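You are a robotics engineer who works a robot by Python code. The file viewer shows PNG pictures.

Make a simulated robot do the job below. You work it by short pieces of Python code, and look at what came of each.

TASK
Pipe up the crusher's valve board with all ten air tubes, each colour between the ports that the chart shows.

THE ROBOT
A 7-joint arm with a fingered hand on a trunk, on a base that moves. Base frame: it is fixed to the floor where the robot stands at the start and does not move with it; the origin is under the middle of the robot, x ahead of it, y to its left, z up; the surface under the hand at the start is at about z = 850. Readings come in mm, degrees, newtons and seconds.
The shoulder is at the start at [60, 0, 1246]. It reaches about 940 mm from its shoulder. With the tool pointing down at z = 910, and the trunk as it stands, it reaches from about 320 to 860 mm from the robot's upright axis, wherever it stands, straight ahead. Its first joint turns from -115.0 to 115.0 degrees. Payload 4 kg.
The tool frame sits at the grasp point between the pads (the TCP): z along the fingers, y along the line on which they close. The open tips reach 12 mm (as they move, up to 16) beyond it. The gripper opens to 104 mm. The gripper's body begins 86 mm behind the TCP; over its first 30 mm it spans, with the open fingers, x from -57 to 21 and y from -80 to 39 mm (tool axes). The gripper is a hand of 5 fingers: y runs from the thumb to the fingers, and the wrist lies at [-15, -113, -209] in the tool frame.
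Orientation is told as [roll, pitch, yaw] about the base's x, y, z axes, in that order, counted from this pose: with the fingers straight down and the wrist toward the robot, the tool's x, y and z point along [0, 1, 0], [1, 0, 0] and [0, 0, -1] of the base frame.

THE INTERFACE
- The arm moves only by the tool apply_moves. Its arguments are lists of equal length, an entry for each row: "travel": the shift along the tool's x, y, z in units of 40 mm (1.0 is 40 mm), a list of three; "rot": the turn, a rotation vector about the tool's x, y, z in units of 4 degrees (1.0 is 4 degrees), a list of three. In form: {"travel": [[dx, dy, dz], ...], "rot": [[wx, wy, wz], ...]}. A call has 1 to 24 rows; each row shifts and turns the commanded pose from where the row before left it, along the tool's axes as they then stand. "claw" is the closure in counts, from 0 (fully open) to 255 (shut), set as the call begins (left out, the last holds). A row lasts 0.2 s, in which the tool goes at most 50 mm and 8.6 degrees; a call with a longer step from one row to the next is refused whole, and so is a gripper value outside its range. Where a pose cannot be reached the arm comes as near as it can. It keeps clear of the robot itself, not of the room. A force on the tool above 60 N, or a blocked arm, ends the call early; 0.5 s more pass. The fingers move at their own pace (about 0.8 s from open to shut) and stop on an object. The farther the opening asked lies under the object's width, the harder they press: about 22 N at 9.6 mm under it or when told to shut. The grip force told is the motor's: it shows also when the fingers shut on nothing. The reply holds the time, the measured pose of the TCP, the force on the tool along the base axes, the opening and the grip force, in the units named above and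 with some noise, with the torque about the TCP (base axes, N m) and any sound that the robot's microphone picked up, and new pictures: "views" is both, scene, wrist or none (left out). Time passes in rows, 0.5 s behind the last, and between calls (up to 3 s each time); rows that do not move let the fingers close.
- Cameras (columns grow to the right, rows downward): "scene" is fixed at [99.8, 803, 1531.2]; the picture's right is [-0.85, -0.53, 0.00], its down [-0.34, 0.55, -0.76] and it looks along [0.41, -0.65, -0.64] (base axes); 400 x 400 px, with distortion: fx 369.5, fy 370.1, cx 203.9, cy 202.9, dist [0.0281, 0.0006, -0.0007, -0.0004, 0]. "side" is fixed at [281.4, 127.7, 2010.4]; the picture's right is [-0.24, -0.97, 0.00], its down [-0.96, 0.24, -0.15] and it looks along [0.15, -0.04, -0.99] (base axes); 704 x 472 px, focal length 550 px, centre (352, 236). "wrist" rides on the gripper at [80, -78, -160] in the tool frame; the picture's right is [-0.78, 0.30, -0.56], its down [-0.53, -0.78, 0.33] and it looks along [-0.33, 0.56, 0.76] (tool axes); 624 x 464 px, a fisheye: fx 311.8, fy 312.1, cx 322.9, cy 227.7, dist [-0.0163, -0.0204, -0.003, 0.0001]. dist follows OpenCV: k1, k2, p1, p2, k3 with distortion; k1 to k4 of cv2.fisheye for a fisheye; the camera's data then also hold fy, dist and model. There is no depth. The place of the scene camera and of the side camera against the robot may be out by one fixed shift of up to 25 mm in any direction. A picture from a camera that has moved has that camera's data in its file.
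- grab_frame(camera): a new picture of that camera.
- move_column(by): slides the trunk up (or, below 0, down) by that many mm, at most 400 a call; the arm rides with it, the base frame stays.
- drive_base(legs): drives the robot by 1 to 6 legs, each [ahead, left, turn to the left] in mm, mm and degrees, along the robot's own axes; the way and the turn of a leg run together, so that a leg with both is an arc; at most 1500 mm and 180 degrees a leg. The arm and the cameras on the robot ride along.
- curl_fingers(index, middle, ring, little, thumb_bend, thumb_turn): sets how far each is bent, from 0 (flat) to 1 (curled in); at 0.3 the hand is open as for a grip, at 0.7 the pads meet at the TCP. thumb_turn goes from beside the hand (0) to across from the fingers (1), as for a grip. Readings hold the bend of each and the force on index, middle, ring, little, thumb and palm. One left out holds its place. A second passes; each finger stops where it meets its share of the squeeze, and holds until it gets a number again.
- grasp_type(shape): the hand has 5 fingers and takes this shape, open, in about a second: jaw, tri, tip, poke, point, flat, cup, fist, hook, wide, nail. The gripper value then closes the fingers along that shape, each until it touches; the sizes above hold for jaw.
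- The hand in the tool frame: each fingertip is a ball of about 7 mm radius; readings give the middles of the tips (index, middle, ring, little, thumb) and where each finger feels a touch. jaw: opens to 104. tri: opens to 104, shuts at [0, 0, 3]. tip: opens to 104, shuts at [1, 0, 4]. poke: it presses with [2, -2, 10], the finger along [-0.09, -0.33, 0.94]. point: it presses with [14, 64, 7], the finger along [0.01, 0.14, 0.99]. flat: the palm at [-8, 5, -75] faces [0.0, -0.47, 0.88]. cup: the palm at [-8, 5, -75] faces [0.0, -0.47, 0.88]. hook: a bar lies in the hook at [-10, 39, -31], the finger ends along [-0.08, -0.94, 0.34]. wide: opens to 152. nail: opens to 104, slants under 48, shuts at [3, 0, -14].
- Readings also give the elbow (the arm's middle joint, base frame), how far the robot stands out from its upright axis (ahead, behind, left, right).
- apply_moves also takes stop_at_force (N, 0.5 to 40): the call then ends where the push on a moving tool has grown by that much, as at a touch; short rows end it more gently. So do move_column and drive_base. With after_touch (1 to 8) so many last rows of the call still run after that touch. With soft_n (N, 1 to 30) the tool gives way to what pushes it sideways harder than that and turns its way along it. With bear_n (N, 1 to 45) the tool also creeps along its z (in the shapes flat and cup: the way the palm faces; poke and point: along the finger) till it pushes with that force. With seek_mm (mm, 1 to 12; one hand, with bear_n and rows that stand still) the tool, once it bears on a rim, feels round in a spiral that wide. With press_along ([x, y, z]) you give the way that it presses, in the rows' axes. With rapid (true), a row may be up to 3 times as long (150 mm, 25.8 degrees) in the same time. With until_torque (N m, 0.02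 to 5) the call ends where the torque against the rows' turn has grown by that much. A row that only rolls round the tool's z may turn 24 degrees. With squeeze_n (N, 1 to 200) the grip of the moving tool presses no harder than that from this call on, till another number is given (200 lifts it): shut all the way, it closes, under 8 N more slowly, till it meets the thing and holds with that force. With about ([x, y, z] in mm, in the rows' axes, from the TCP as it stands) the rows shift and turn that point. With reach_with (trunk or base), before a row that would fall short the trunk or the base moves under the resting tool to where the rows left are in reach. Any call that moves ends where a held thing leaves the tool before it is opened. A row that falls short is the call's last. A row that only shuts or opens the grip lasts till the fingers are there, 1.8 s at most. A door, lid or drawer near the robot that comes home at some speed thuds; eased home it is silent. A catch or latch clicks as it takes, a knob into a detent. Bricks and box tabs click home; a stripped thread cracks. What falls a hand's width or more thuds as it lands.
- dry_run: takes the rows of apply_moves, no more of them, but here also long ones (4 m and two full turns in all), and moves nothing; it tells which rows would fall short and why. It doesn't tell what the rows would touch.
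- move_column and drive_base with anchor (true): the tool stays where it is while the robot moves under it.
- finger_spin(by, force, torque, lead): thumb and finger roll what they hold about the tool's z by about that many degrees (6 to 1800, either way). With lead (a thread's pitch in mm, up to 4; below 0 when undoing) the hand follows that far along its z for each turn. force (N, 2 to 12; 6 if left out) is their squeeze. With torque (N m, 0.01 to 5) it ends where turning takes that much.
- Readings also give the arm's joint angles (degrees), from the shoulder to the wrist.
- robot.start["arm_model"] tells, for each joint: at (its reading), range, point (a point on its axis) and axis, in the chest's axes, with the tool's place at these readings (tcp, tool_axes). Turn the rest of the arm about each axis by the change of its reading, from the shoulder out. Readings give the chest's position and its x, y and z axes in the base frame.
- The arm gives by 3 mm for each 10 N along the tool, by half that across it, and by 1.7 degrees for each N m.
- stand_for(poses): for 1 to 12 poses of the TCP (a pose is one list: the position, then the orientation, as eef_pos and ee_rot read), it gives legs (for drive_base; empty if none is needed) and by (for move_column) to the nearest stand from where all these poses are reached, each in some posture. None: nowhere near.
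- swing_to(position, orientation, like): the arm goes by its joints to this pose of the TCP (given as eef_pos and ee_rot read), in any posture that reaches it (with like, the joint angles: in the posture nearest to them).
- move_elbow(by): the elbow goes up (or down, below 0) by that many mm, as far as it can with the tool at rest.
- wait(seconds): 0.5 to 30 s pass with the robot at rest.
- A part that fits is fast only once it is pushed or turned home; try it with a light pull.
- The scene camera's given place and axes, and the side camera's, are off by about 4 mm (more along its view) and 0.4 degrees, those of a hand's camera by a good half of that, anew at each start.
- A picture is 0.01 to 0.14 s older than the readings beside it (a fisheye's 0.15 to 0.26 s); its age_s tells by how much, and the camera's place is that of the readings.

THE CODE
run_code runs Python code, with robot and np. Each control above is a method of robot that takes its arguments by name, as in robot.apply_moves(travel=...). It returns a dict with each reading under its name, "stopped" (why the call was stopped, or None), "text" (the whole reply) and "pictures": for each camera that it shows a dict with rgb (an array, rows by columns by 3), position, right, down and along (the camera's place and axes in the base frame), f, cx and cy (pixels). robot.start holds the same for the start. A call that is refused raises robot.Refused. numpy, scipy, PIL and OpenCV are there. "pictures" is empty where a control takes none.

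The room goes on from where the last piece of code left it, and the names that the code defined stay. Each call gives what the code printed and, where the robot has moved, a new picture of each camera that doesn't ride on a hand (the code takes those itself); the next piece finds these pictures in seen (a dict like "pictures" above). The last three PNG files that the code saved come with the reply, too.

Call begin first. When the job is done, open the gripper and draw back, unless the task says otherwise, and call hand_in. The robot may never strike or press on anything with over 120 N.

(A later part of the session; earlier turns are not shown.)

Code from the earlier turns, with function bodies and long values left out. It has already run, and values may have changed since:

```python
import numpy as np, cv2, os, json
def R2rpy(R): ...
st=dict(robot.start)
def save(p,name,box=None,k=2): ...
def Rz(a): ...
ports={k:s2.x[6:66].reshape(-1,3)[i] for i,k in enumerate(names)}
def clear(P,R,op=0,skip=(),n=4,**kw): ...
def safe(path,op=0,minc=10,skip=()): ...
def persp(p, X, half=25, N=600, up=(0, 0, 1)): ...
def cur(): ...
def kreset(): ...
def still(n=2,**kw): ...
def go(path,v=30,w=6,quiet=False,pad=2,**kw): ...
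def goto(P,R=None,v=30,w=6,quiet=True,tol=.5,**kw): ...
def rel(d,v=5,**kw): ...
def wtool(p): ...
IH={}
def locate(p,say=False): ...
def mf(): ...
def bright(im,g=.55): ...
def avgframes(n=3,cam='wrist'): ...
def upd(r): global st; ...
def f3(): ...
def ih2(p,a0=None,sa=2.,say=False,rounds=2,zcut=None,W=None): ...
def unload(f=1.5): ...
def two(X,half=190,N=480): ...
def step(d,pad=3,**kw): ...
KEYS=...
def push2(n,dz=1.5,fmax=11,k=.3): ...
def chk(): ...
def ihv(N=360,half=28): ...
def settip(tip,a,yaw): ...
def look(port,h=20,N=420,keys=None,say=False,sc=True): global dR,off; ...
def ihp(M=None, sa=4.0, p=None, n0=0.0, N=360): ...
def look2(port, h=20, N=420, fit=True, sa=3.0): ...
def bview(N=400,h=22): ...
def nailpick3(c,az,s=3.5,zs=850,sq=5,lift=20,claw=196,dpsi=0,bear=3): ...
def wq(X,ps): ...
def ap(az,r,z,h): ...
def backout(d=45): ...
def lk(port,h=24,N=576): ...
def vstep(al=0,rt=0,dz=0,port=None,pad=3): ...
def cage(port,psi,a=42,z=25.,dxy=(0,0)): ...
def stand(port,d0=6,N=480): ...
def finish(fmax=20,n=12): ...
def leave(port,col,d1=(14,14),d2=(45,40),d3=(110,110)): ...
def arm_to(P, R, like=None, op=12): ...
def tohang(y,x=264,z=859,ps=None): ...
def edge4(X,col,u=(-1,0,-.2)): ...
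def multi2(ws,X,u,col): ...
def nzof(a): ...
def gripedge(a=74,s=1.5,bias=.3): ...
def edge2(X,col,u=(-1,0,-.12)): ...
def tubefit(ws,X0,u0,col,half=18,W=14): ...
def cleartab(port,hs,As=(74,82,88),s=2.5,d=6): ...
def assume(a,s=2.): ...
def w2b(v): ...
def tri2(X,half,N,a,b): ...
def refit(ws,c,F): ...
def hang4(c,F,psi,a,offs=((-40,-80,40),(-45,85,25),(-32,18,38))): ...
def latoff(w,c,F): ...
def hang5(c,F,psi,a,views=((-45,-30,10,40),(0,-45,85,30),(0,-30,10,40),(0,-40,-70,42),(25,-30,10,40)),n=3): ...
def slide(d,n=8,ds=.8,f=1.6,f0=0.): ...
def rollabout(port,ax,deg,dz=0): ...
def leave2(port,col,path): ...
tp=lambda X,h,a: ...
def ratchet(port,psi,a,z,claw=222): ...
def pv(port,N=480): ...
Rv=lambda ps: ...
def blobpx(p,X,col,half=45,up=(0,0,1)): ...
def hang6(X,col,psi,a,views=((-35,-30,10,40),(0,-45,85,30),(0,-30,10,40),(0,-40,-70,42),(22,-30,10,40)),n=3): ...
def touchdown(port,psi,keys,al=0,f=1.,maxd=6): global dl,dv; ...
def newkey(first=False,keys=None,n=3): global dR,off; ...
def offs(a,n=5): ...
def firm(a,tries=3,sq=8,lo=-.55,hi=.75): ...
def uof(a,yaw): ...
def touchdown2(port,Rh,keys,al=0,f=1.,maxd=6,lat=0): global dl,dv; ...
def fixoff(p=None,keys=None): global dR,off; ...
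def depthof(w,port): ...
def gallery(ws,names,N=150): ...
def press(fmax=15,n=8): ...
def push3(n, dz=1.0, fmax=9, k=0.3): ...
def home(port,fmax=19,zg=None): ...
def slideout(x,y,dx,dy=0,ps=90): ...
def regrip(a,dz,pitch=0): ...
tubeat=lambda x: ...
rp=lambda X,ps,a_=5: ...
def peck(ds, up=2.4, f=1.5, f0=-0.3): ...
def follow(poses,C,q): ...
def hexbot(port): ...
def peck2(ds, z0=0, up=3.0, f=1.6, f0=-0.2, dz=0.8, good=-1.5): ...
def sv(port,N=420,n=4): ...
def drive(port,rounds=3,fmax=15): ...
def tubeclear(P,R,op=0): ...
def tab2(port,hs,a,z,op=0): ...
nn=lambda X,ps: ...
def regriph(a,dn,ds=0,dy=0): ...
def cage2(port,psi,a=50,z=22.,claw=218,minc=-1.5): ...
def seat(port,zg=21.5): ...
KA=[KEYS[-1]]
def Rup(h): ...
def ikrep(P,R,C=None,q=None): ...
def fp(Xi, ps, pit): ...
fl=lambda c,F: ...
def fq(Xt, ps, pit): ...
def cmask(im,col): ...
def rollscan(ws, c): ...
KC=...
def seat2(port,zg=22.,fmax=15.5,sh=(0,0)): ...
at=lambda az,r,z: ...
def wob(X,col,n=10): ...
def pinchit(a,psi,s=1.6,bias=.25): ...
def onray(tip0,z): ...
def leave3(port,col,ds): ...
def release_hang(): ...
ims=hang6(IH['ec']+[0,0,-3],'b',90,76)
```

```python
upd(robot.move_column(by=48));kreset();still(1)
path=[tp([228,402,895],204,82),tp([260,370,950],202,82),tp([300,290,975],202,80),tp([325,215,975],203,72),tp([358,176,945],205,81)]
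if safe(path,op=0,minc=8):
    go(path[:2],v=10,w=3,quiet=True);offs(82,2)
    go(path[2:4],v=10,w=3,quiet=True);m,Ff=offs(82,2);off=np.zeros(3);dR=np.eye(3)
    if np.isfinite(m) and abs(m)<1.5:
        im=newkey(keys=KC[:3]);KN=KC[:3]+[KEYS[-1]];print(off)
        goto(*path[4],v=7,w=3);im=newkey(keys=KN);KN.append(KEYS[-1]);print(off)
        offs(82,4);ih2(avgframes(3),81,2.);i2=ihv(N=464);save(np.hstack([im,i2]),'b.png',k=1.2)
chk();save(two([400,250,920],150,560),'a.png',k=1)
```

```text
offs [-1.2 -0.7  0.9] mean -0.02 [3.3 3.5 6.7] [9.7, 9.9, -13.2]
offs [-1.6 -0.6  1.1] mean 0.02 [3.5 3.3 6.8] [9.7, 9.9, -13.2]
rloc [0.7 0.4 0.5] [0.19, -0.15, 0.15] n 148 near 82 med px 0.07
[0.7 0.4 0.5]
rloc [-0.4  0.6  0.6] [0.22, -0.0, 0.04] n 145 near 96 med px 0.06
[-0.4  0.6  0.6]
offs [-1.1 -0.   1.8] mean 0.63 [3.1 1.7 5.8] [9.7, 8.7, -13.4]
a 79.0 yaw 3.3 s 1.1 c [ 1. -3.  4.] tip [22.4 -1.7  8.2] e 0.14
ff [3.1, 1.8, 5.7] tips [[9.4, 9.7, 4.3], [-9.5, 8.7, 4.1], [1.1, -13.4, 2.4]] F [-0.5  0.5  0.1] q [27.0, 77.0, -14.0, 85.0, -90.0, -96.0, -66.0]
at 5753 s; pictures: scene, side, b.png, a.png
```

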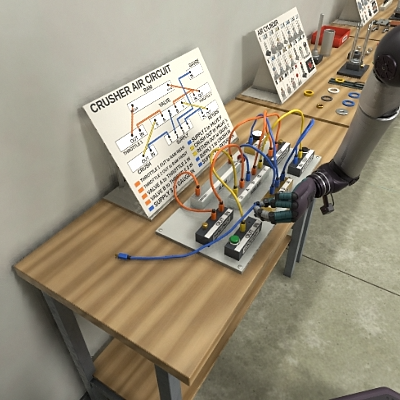

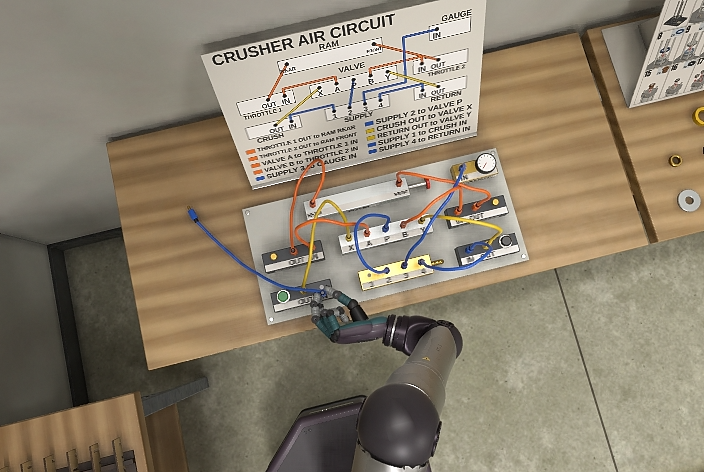

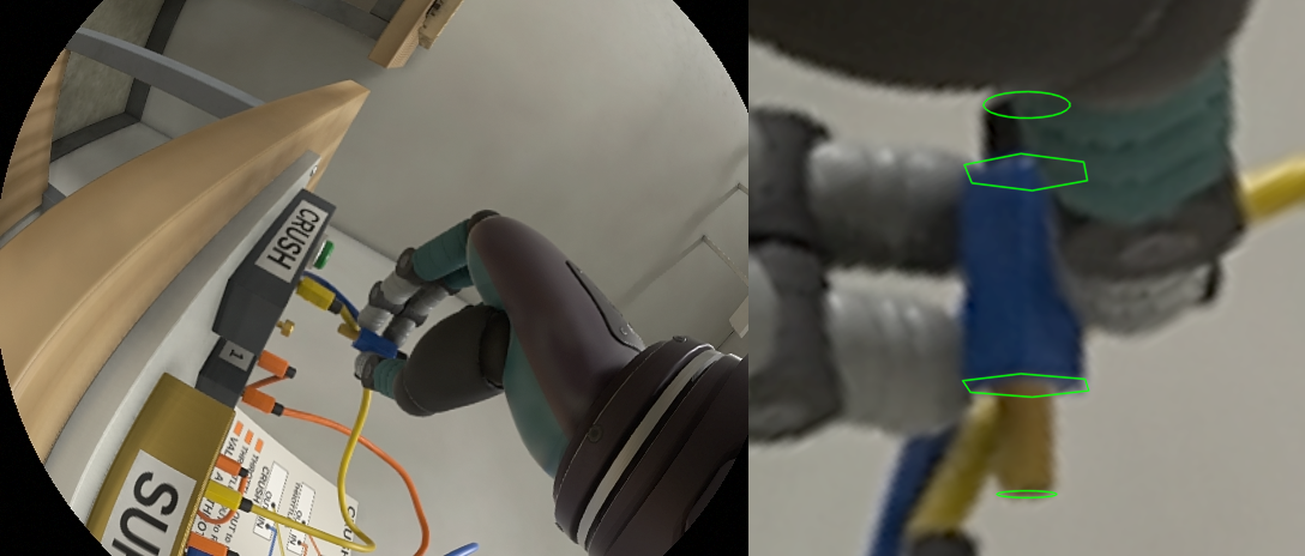

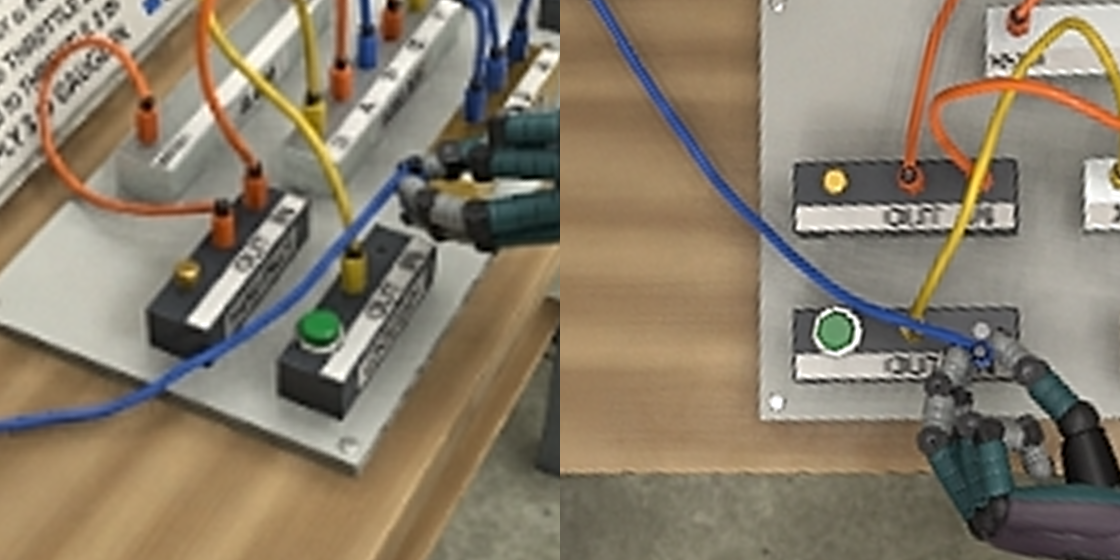

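```python
KEYSET=KN[1:]
Rh=Rup(205);print(R2rpy(Rh),clear(ports['CIN']-Rh@IH['tip']+[0,0,-6],Rh,n=4,skip=('CIN',)))
Pm=ports['CIN']+[-1,0,12]-Rh@IH['tip']-off
if safe([(Pm,Rh)],op=0,minc=1):
    go([(Pm,Rh)],v=6,w=2,quiet=True);offs(82,3);ih2(avgframes(4),IH['a'],4.);i2=ihv(N=420)
    im0=look('CIN',h=40,keys=KEYSET,sc=False,say=True);save(np.hstack([i2,im0,sv('CIN')]),'a.png',k=1)
```

```text
[-79.    3.3 115. ] [(1.2, 'index', 'crush'), (8.3, 'mid', 'P_COUT'), (10.9, 'thumb', 'crush'), (11.4, 'index', 'P_COUT')]
offs [-1.  -0.6 -0.5] mean -0.66 [3.5 0.9 6.9] [9.7, 7.7, -15.5]
a 75.0 yaw 10.8 s 1.7 c [ 2.  -3.5  4.3] tip [22.7  0.5  9.8] e 0.14
rloc [-1.9  0.4  1. ] [0.51, -0.04, -0.07] n 150 near 107 med px 0.06
tip-port [-2.2  3.6 12.4] tilt [0.4 9.1] F [-1.4 -0.9  2.1]
at 5755 s; pictures: scene, side, a.png
```

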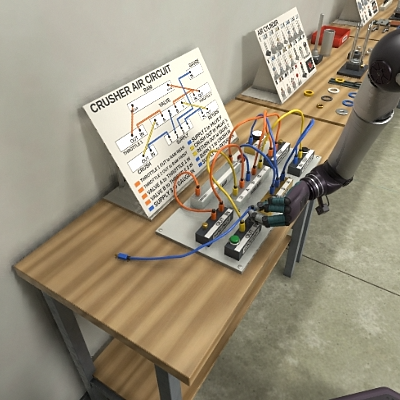

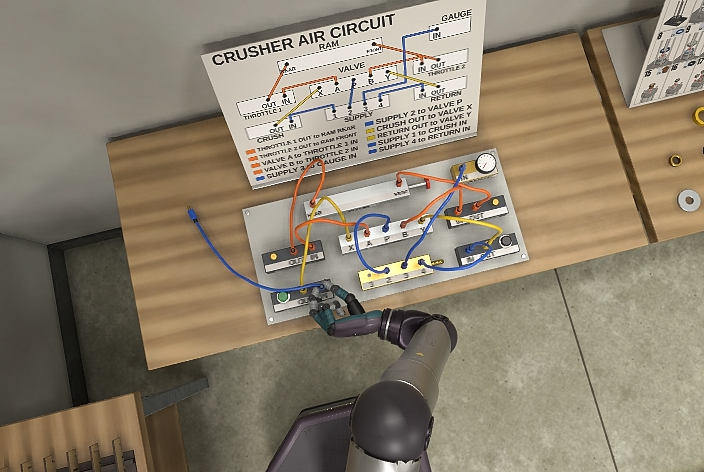

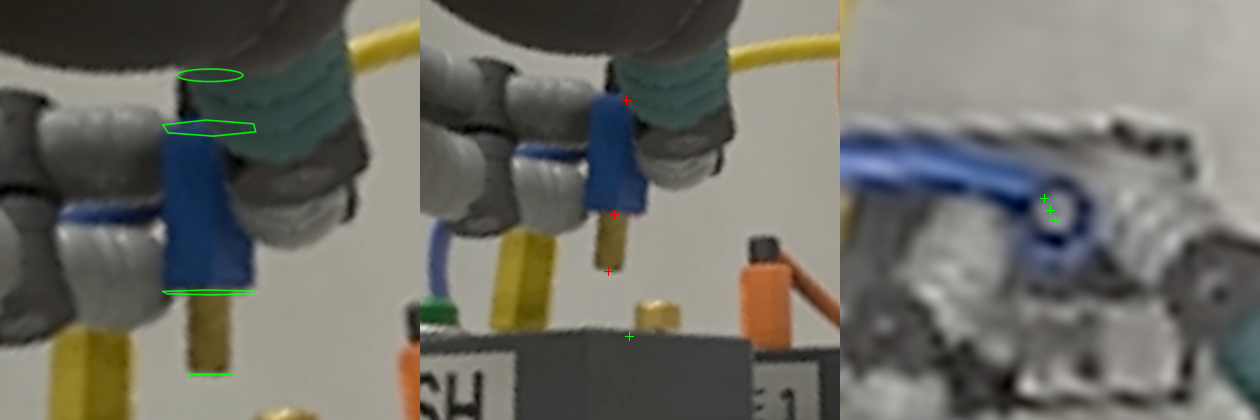

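```python
rel([-25,-3,22],v=6,quiet=True);print(mf());offs(82,4);ih2(avgframes(3),IH['a'],4.);i2=ihv(N=420)
save(np.hstack([i2,two([375,215,915],70,420)]),'a.png',k=1.1)
```

```text
[ 0.1 -0.1  0.1]
offs [-0.3 -0.6  1.1] mean 0.31 [3.2 3.2 6.5] [9.7, 7.7, -14.0]
a 76.6 yaw 7.7 s 1.9 c [ 2.1 -2.8  3.7] tip [23.1  0.1  8.7] e 0.36
at 5758 s; pictures: scene, side, a.png
```

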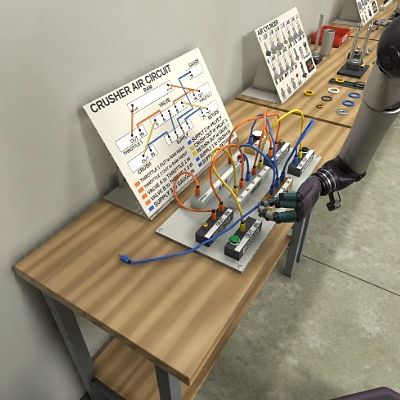

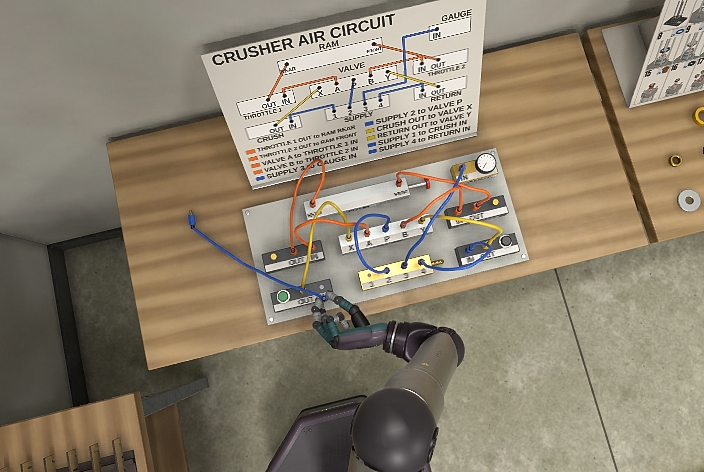

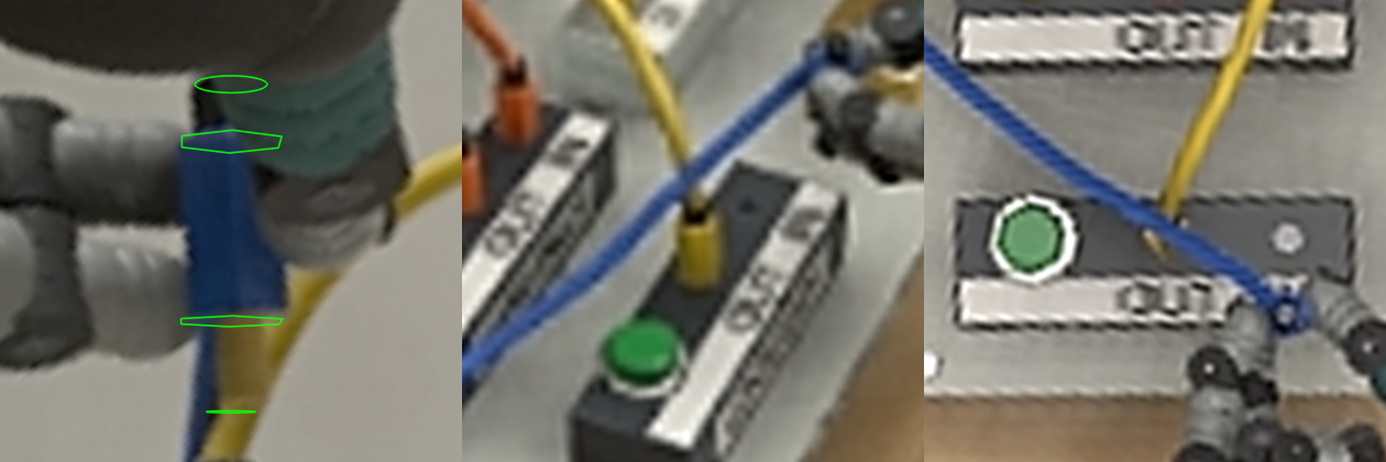

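```python
settip([23.0,0.1,8.8],76.5,7.7)
for h in range(160,205,5):
    Rh=Rup(h);P=ports['S1']-Rh@IH['tip']+[0,0,-5];print(h,clear(P,Rh,n=3,skip=('S1',)),round(tubeclear(P,Rh)[0]),ikrep(P,Rh,q=st['joint angles'])[0])
path=[tp([325,160,975],200,76),tp([325,105,985],190,58)]
if safe(path,op=0,minc=10):
    goto(*path[0],v=8,w=3);goto(*path[1],v=8,w=3);p=avgframes(4);P,R=locate(p,say=True);im=newkey(keys=KN[:4]+KA[:2]);KS1=[KEYS[-1]];print(off)
    offs(78,3);save(im,'b.png',k=1.3);save(two([400,220,920],190,560),'a.png',k=1)
```

```text
160 [(1.8, 'index', 'supply'), (13.4, 'thumb', 'supply'), (13.6, 'thumb', 'P_S2')] 19 50
165 [(1.8, 'index', 'supply'), (13.1, 'thumb', 'P_S2'), (13.4, 'thumb', 'supply')] 18 52
170 [(1.8, 'index', 'supply'), (12.3, 'thumb', 'P_S2'), (13.4, 'thumb', 'supply')] 17 53
175 [(1.8, 'index', 'supply'), (11.2, 'thumb', 'P_S2'), (13.4, 'thumb', 'supply')] 16 50
180 [(1.8, 'index', 'supply'), (9.9, 'thumb', 'P_S2'), (13.4, 'thumb', 'supply')] 14 47
185 [(1.8, 'index', 'supply'), (8.4, 'thumb', 'P_S2'), (13.4, 'thumb', 'supply')] 12 46
190 [(1.8, 'index', 'supply'), (6.6, 'thumb', 'P_S2'), (13.4, 'thumb', 'supply')] 11 44
195 [(1.8, 'index', 'supply'), (4.6, 'thumb', 'P_S2'), (13.4, 'thumb', 'supply')] 9 40
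200 [(1.8, 'index', 'supply'), (2.4, 'thumb', 'P_S2'), (13.4, 'thumb', 'supply')] 6 36
locate [0.2 0.5 0.8] [0.25, -0.03, -0.06] {'CIN': 0.1, 'S1': 0.1}
rloc [ 0.9  0.7 -0.6] [0.37, -0.01, -0.02] n 356 near 297 med px 0.14
[ 0.9  0.7 -0.6]
offs [-0.2 -0.8  1.1] mean 0.31 [3.2 2.7 6.7] [9.7, 7.7, -14.0]
at 5763 s; pictures: scene, side, b.png, a.png
```

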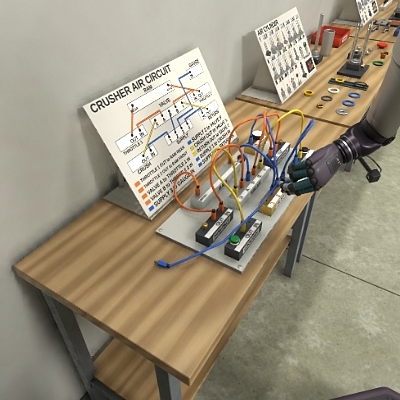

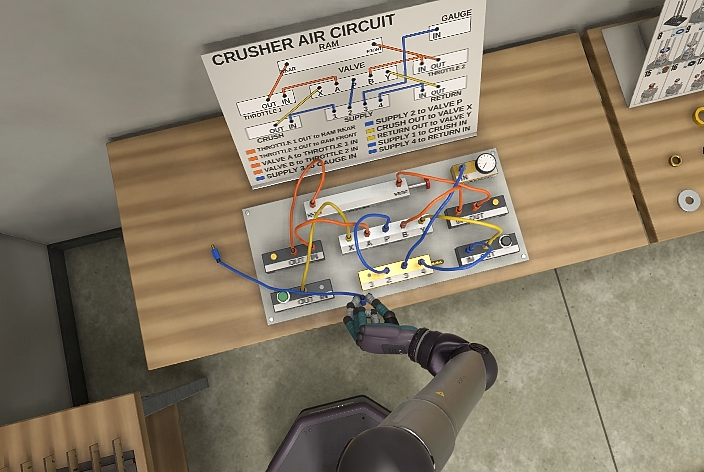

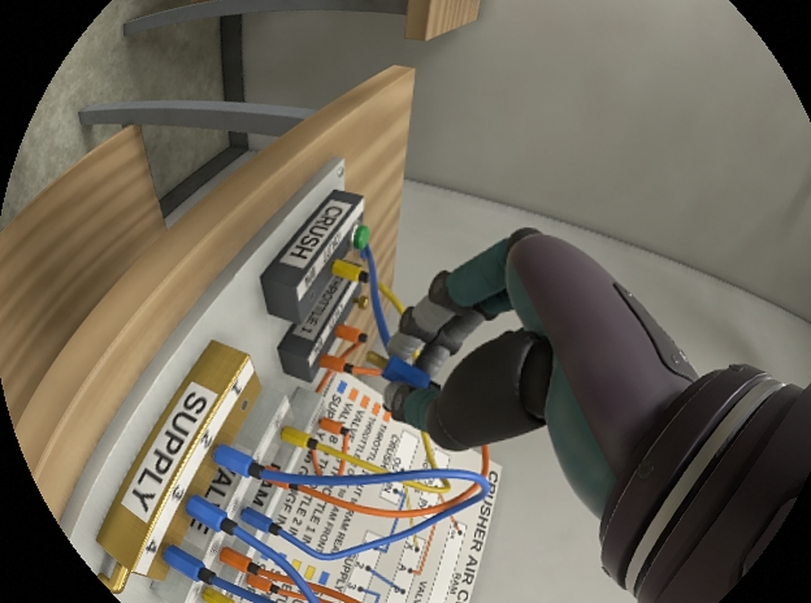

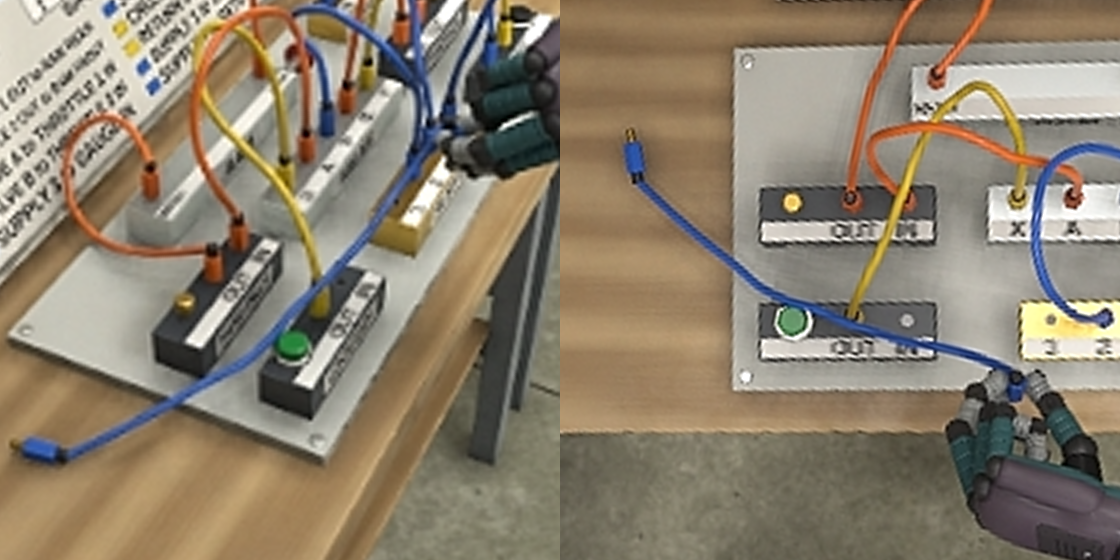

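```python
for X_,h_,a_ in (([340,78,962],186,68),([364,76,938],184,76)):
    path=[tp(X_,h_,a_)]
    if not safe(path,op=0,minc=4): break
    goto(*path[0],v=7,w=3);im=newkey(keys=KS1[-2:]);KS1.append(KEYS[-1]);print(off);chk()
offs(78,4);ih2(avgframes(4),76.5,4.);i2=ihv(N=464)
save(np.hstack([im,i2,bright(persp(wtool(IH['p']),IH['c'],28,464,up=-IH['u'])['rgb'],.7)]),'b.png',k=1);save(two([400,200,920],170,560),'a.png',k=1)
```

```text
rloc [-0.3  1.2  0.6] [0.05, -0.05, 0.03] n 78 near 50 med px 0.09
[-0.3  1.2  0.6]
ff [3.3, 2.4, 6.7] tips [[9.4, 9.7, 4.3], [-8.4, 7.7, 4.6], [1.4, -14.0, 3.2]] F [-0.  -0.3  0. ] q [30.0, 68.0, -20.0, 94.0, -84.0, -88.0, -55.0]
rloc [-0.6  0.9  1.2] [0.23, 0.02, -0.08] n 139 near 93 med px 0.11
[-0.6  0.9  1.2]
ff [3.2, 2.4, 6.7] tips [[9.4, 9.7, 4.3], [-8.4, 7.7, 4.6], [1.4, -14.0, 3.2]] F [-0.1 -0.   0. ] q [32.0, 75.0, -15.0, 89.0, -78.0, -90.0, -62.0]
offs [-0.3 -0.4  0.6] mean 0.15 [3.3 2.3 6.8] [9.7, 7.7, -14.0]
a 73.4 yaw 7.5 s 1.3 c [ 1.3 -3.3  4.3] tip [22.  -0.5 10.5] e 0.27
at 5769 s; pictures: scene, side, b.png, a.png
```

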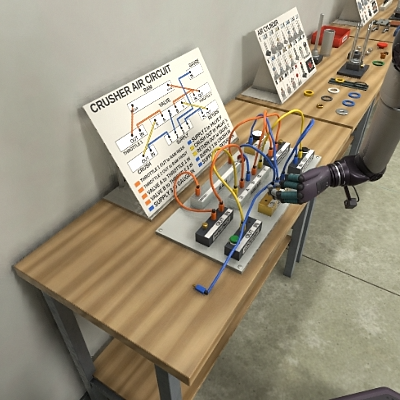

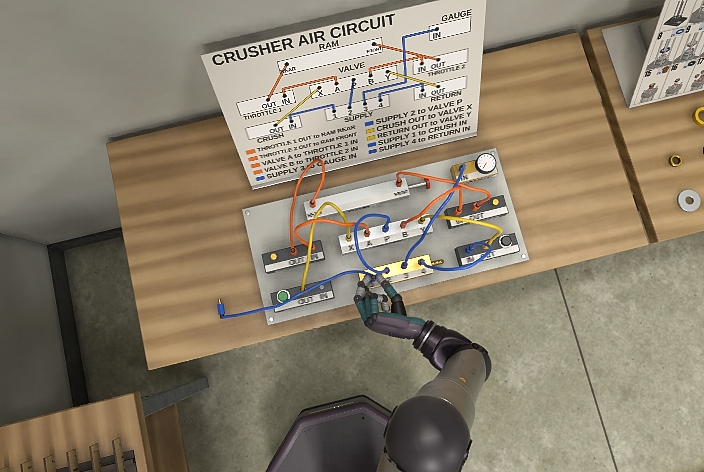

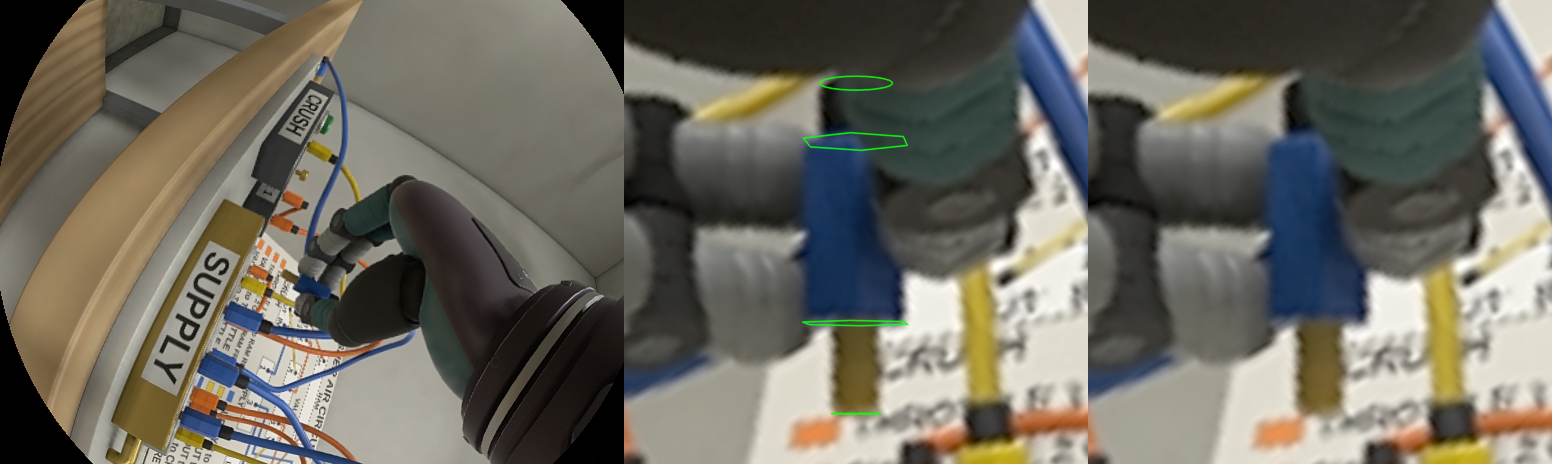

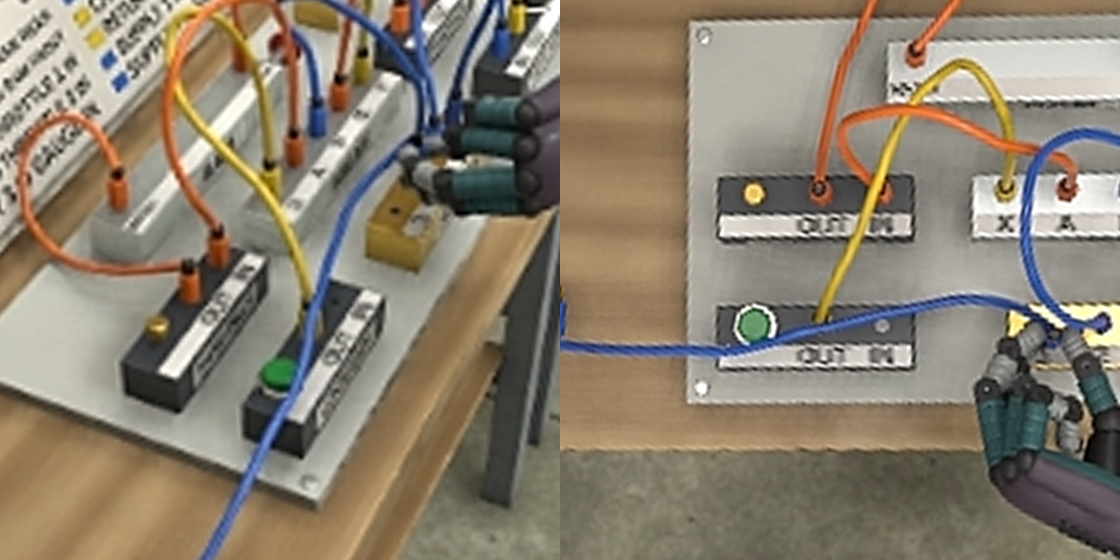

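```python
KEYSET=KS1[:3];settip(onray(IH['tip'],10.2),74.2,7.3)
Rh=Rup(182);print(R2rpy(Rh),clear(ports['S1']-Rh@IH['tip']+[0,0,-5],Rh,n=4,skip=('S1',)))
Pm=ports['S1']+[0,0,11]-Rh@IH['tip']-off
if safe([(Pm,Rh)],op=0,minc=1):
    go([(Pm,dR.T@Rh)],v=6,w=2,quiet=True);offs(76,3);ih2(avgframes(4),IH['a'],4.);i2=ihv(N=420)
    im0=look('S1',h=35,keys=KEYSET,sc=True,say=True);save(np.hstack([i2,im0,sv('S1')]),'a.png',k=.9)
```

```text
[-74.2   7.3  92. ] [(1.4, 'index', 'supply'), (10.0, 'thumb', 'P_S2'), (12.8, 'thumb', 'supply'), (17.9, 'mid', 'supply')]
offs [-0.4 -0.8  1. ] mean 0.19 [3.3 2.2 6.9] [9.7, 7.7, -14.0]
a 78.3 yaw 4.3 s 2.2 c [ 2.6 -4.5  2.4] tip [23.9 -2.9  6.8] e 0.48
rloc [-0.9  0.5  0.4] [0.35, 0.05, -0.11] n 216 near 138 med px 0.09
tip-port [-4.2 -3.   9.5] tilt [-4.  -2.9] F [-0.   0.1 -0.1]
at 5772 s; pictures: scene, side, a.png
```

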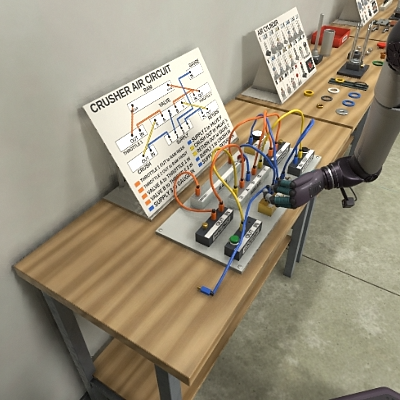

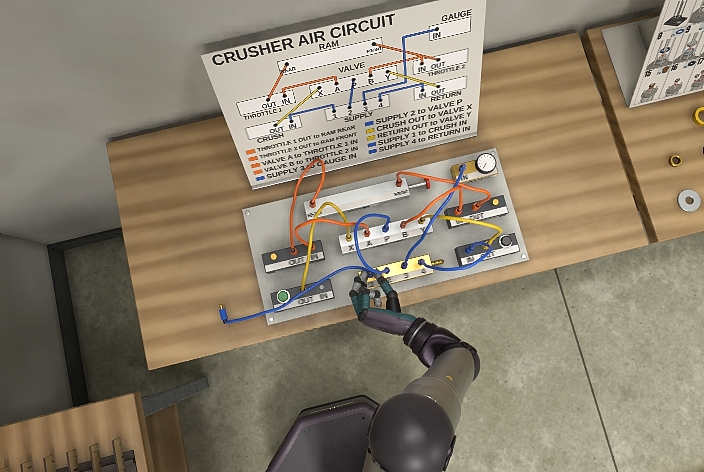

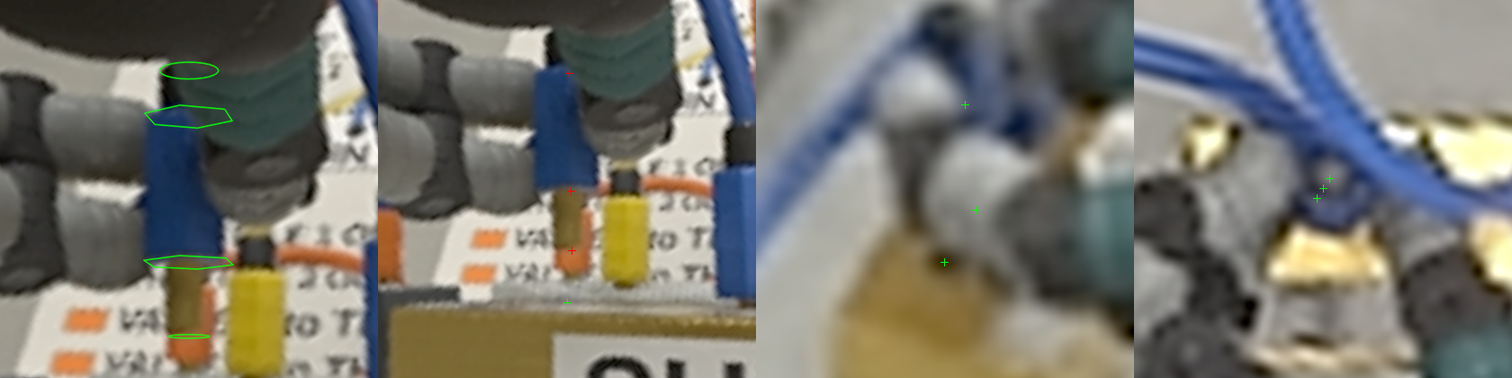

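```python
settip(onray([22.0,-.5,10.5],10.0),74.5,7.2);Rh=Rup(182)
r=touchdown2('S1',Rh,KEYSET,al=.0,f=1.3,maxd=5.)
if r: 
    im2=look('S1',h=30,keys=KEYSET,sc=True,say=True);save(np.hstack([r[1],im2,sv('S1')]),'a.png',k=.9);chk()
```

```text
tip-port [ 0.2 -0.3  5. ] tilt [-0.1 -0.3] F [-0.6 -0.4  0.1]
lowered 2.1 [-0.0, 0.5, 1.4] [1.  0.  1.5]
rloc [-0.2  1.4  1.1] [0.07, 0.08, 0.17] n 189 near 128 med px 0.09
tip-port [ 0.3  0.8 -1. ] tilt [-0.1 -0.3] F [1.  0.  1.5]
ff [3.3, 2.3, 6.9] tips [[9.4, 9.7, 4.3], [-8.4, 7.7, 4.6], [0.9, -14.4, 3.6]] F [1.  0.  1.5] q [29.0, 75.0, -16.0, 90.0, -74.0, -83.0, -67.0]
at 5776 s; pictures: scene, side, a.png
```

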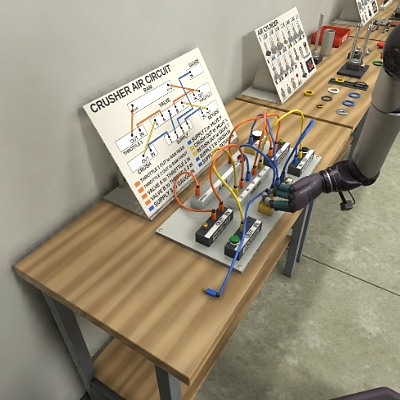

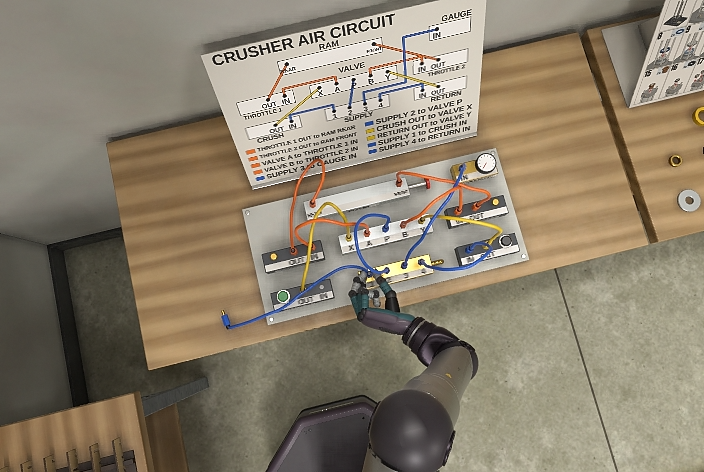

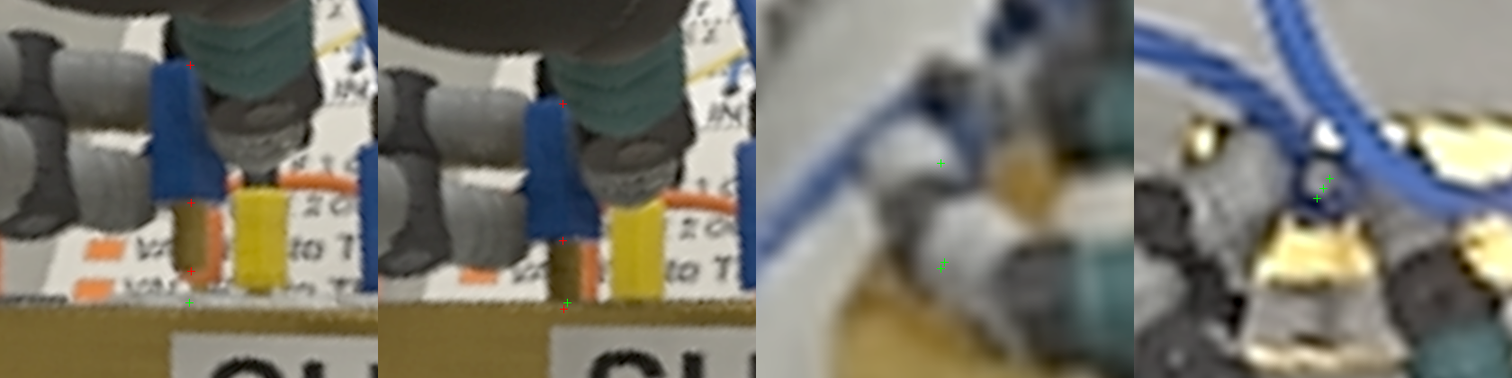

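```python
step([.4,-.6,0],pad=1);print(mf())
push2(3,.8,4.,k=0.)
im2=look('S1',h=30,keys=KEYSET,sc=False,say=True);f3();save(np.hstack([im2,sv('S1')]),'a.png',k=1.2)
```

```text
[1.  0.3 1.1]
0.8 [0.3 0.1 2.1] [3.5, 2.5, 6.8]  | 1.6 [0.4 0.1 2.6] [3.7, 2.5, 6.9]  | 2.4 [0.4 0.3 3.3] [3.4, 2.8, 7.1]  | 
rloc [0.1 2.  1.4] [0.08, 0.04, 0.18] n 183 near 126 med px 0.09
tip-port [ 1.   0.8 -3.1] tilt [-0.  -0.3] F [0.4 0.3 3.3]
bend [0.68, 0.7, 0.67] ff [3.4, 2.8, 7.1] tips [[8.9, 9.0, 4.2], [-8.4, 7.7, 4.6], [0.9, -14.4, 3.6]] ['touch: [[9.6, 3.6, 3.4], [-7.2, 2.1, 3.1], -, -, [-0.5, -9.0, 4.1]]'] F [0.3, -1.2, 3.0]
at 5779 s; pictures: scene, side, a.png
```

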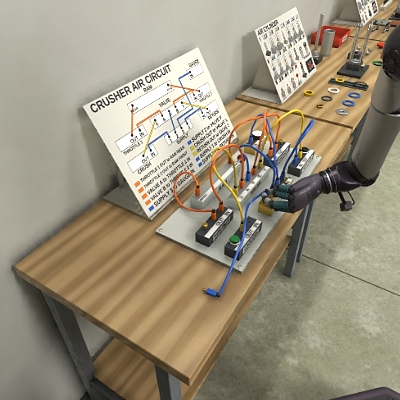

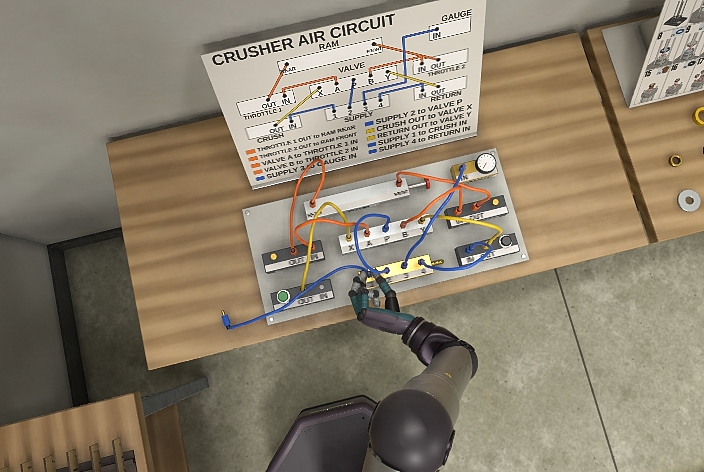

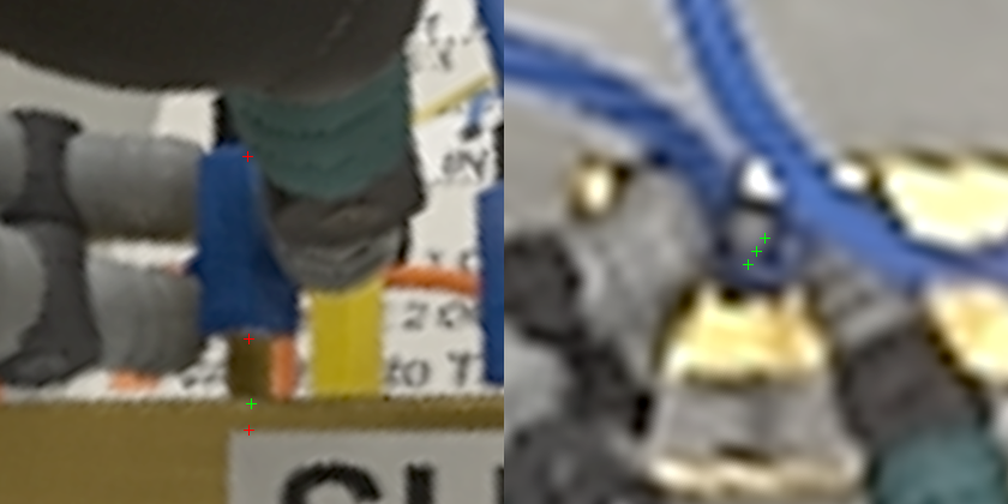

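```python
still(2,squeeze_n=8.5)
push2(5,.9,7.5,k=0.)
im2=look('S1',h=30,keys=KEYSET,sc=False,say=True);f3();save(np.hstack([im2,sv('S1')]),'a.png',k=1.2)
```

```text
0.9 [0.  1.5 4.2] [5.5, 4.2, 9.6]  | 1.8 [-0.   0.8  4.7] [5.2, 4.2, 9.7]  | 2.7 [0.1 1.7 4.2] [5.8, 5.2, 9.4]  | 3.6 [0.1 2.3 4.2] [5.8, 5.4, 9.3]  | 4.5 [-0.2  2.3  6. ] [6.9, 5.5, 9.7]  | 
rloc [-0.3  2.4  2.9] [0.14, -0.07, 0.21] n 172 near 123 med px 0.13
tip-port [ 0.6  1.3 -6. ] tilt [ 0.1 -0.3] F [-0.2  2.3  6. ]
bend [0.68, 0.7, 0.66] ff [6.9, 5.5, 9.7] tips [[8.9, 9.0, 4.2], [-9.5, 7.6, 4.3], [0.0, -13.8, 2.4]] ['touch: [[9.8, 5.1, 4.1], [-9.1, 3.0, 4.2], -, -, [-1.0, -9.1, 3.5]]'] F [-0.6, 3.1, 4.8]
at 5784 s; pictures: scene, side, a.png
```

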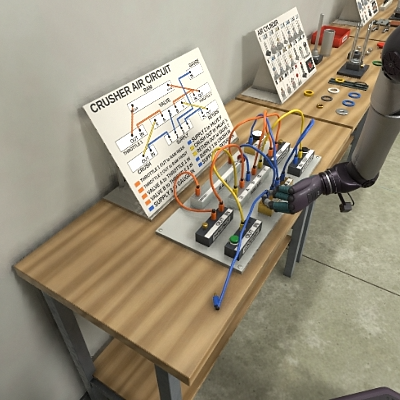

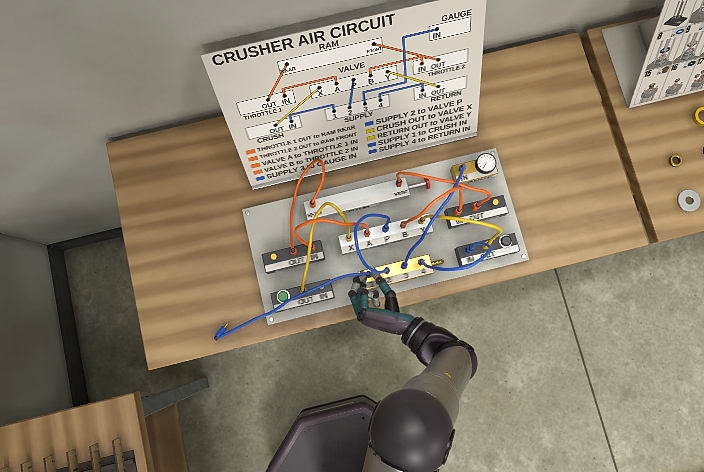

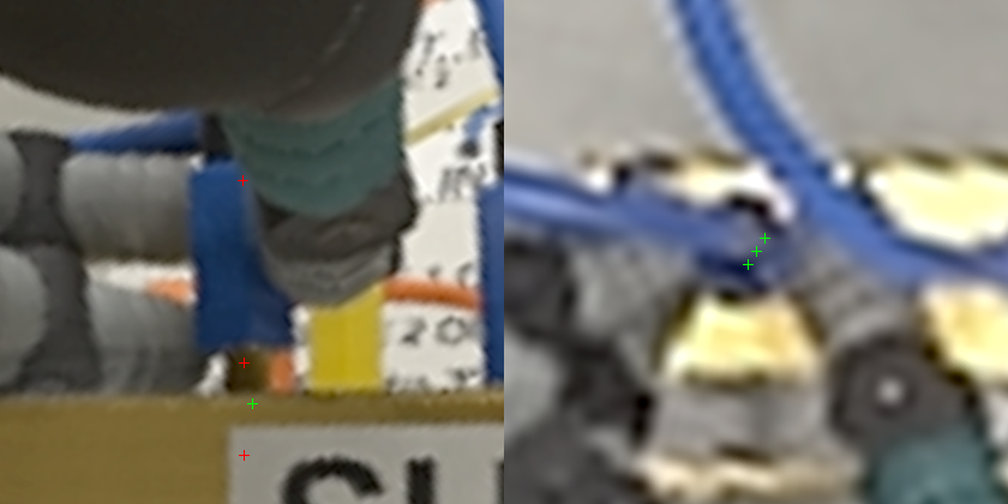

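```python
rollabout('S1',[1,0,0],2.5);rollabout('S1',[1,0,0],2.5)
push2(3,.9,8,k=0.)
im2=look('S1',h=30,keys=KEYSET,sc=False,say=True);f3();save(np.hstack([im2,sv('S1')]),'a.png',k=1.2)
```

```text
[-0.2  2.   7.4] [] [7.1, 5.4, 9.7]
[-0.6  2.5  5.5] [] [6.1, 5.5, 9.3]
0.9 [0.1 3.  5.2] [6.0, 5.4, 9.3]  | 1.8 [-1.1  2.3  8.2] [8.7, 5.5, 9.8]  | 
rloc [-0.3  1.8  2.5] [0.36, -0.12, -0.19] n 149 near 117 med px 0.08
tip-port [ 1.1  1.8 -7.3] tilt [0.3 4.9] F [-1.1  2.3  8.2]
bend [0.68, 0.69, 0.66] ff [8.7, 5.5, 9.8] tips [[8.9, 9.0, 4.2], [-9.5, 7.6, 4.3], [-1.1, -13.8, 3.0]] ['touch: [[10.1, 5.2, 4.5], [-9.2, 3.1, 4.1], -, -, [-0.7, -8.7, 4.4]]'] F [-1.3, 1.9, 9.2]
at 5788 s; pictures: scene, side, a.png
```

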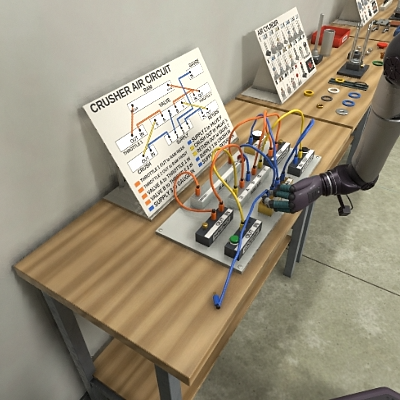

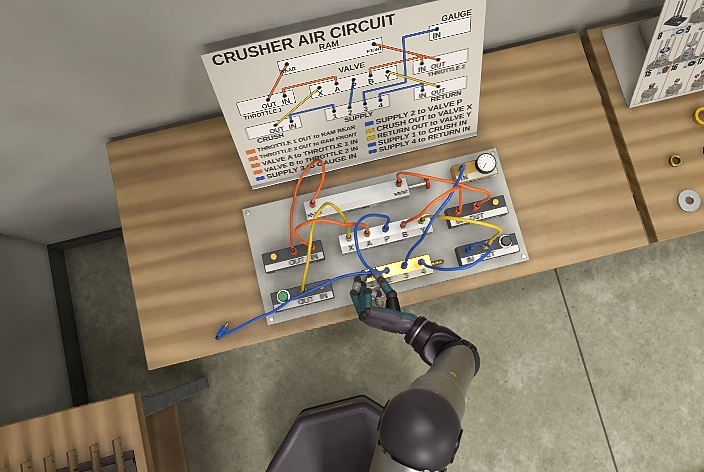

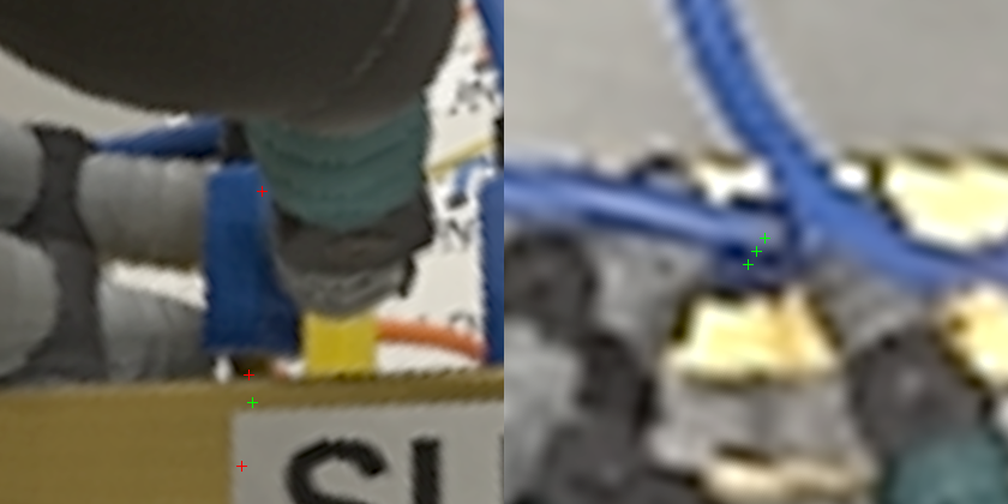

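```python
unload();off=off*[1,1,0]+[0,0,.8];off[1]=1.2
im=cage2('S1',88,52,22.5)
if im is not None: save(np.hstack([im,sv('S1',480)]),'a.png',k=1);chk()
```

```text
unloaded [-0.1  2.1  1.2]
rloc [-1.2  0.4  0.6] [0.09, 0.06, -0.02] n 198 near 147 med px 0.09
S1 depth 3.7 lean [-0.7 -3.1] e 0.29 grip z 21.8 axis-grip [-0.2 -0.2  0. ]
ff [0.1, 0.0, 0.1] tips [[8.8, 15.4, 4.5], [-9.4, 13.5, 4.8], [0.0, -15.8, 3.1]] F [-0.9  0.2 -1.4] q [24.0, 69.0, -20.0, 90.0, -81.0, -74.0, -37.0]
at 5794 s; pictures: scene, side, a.png
```

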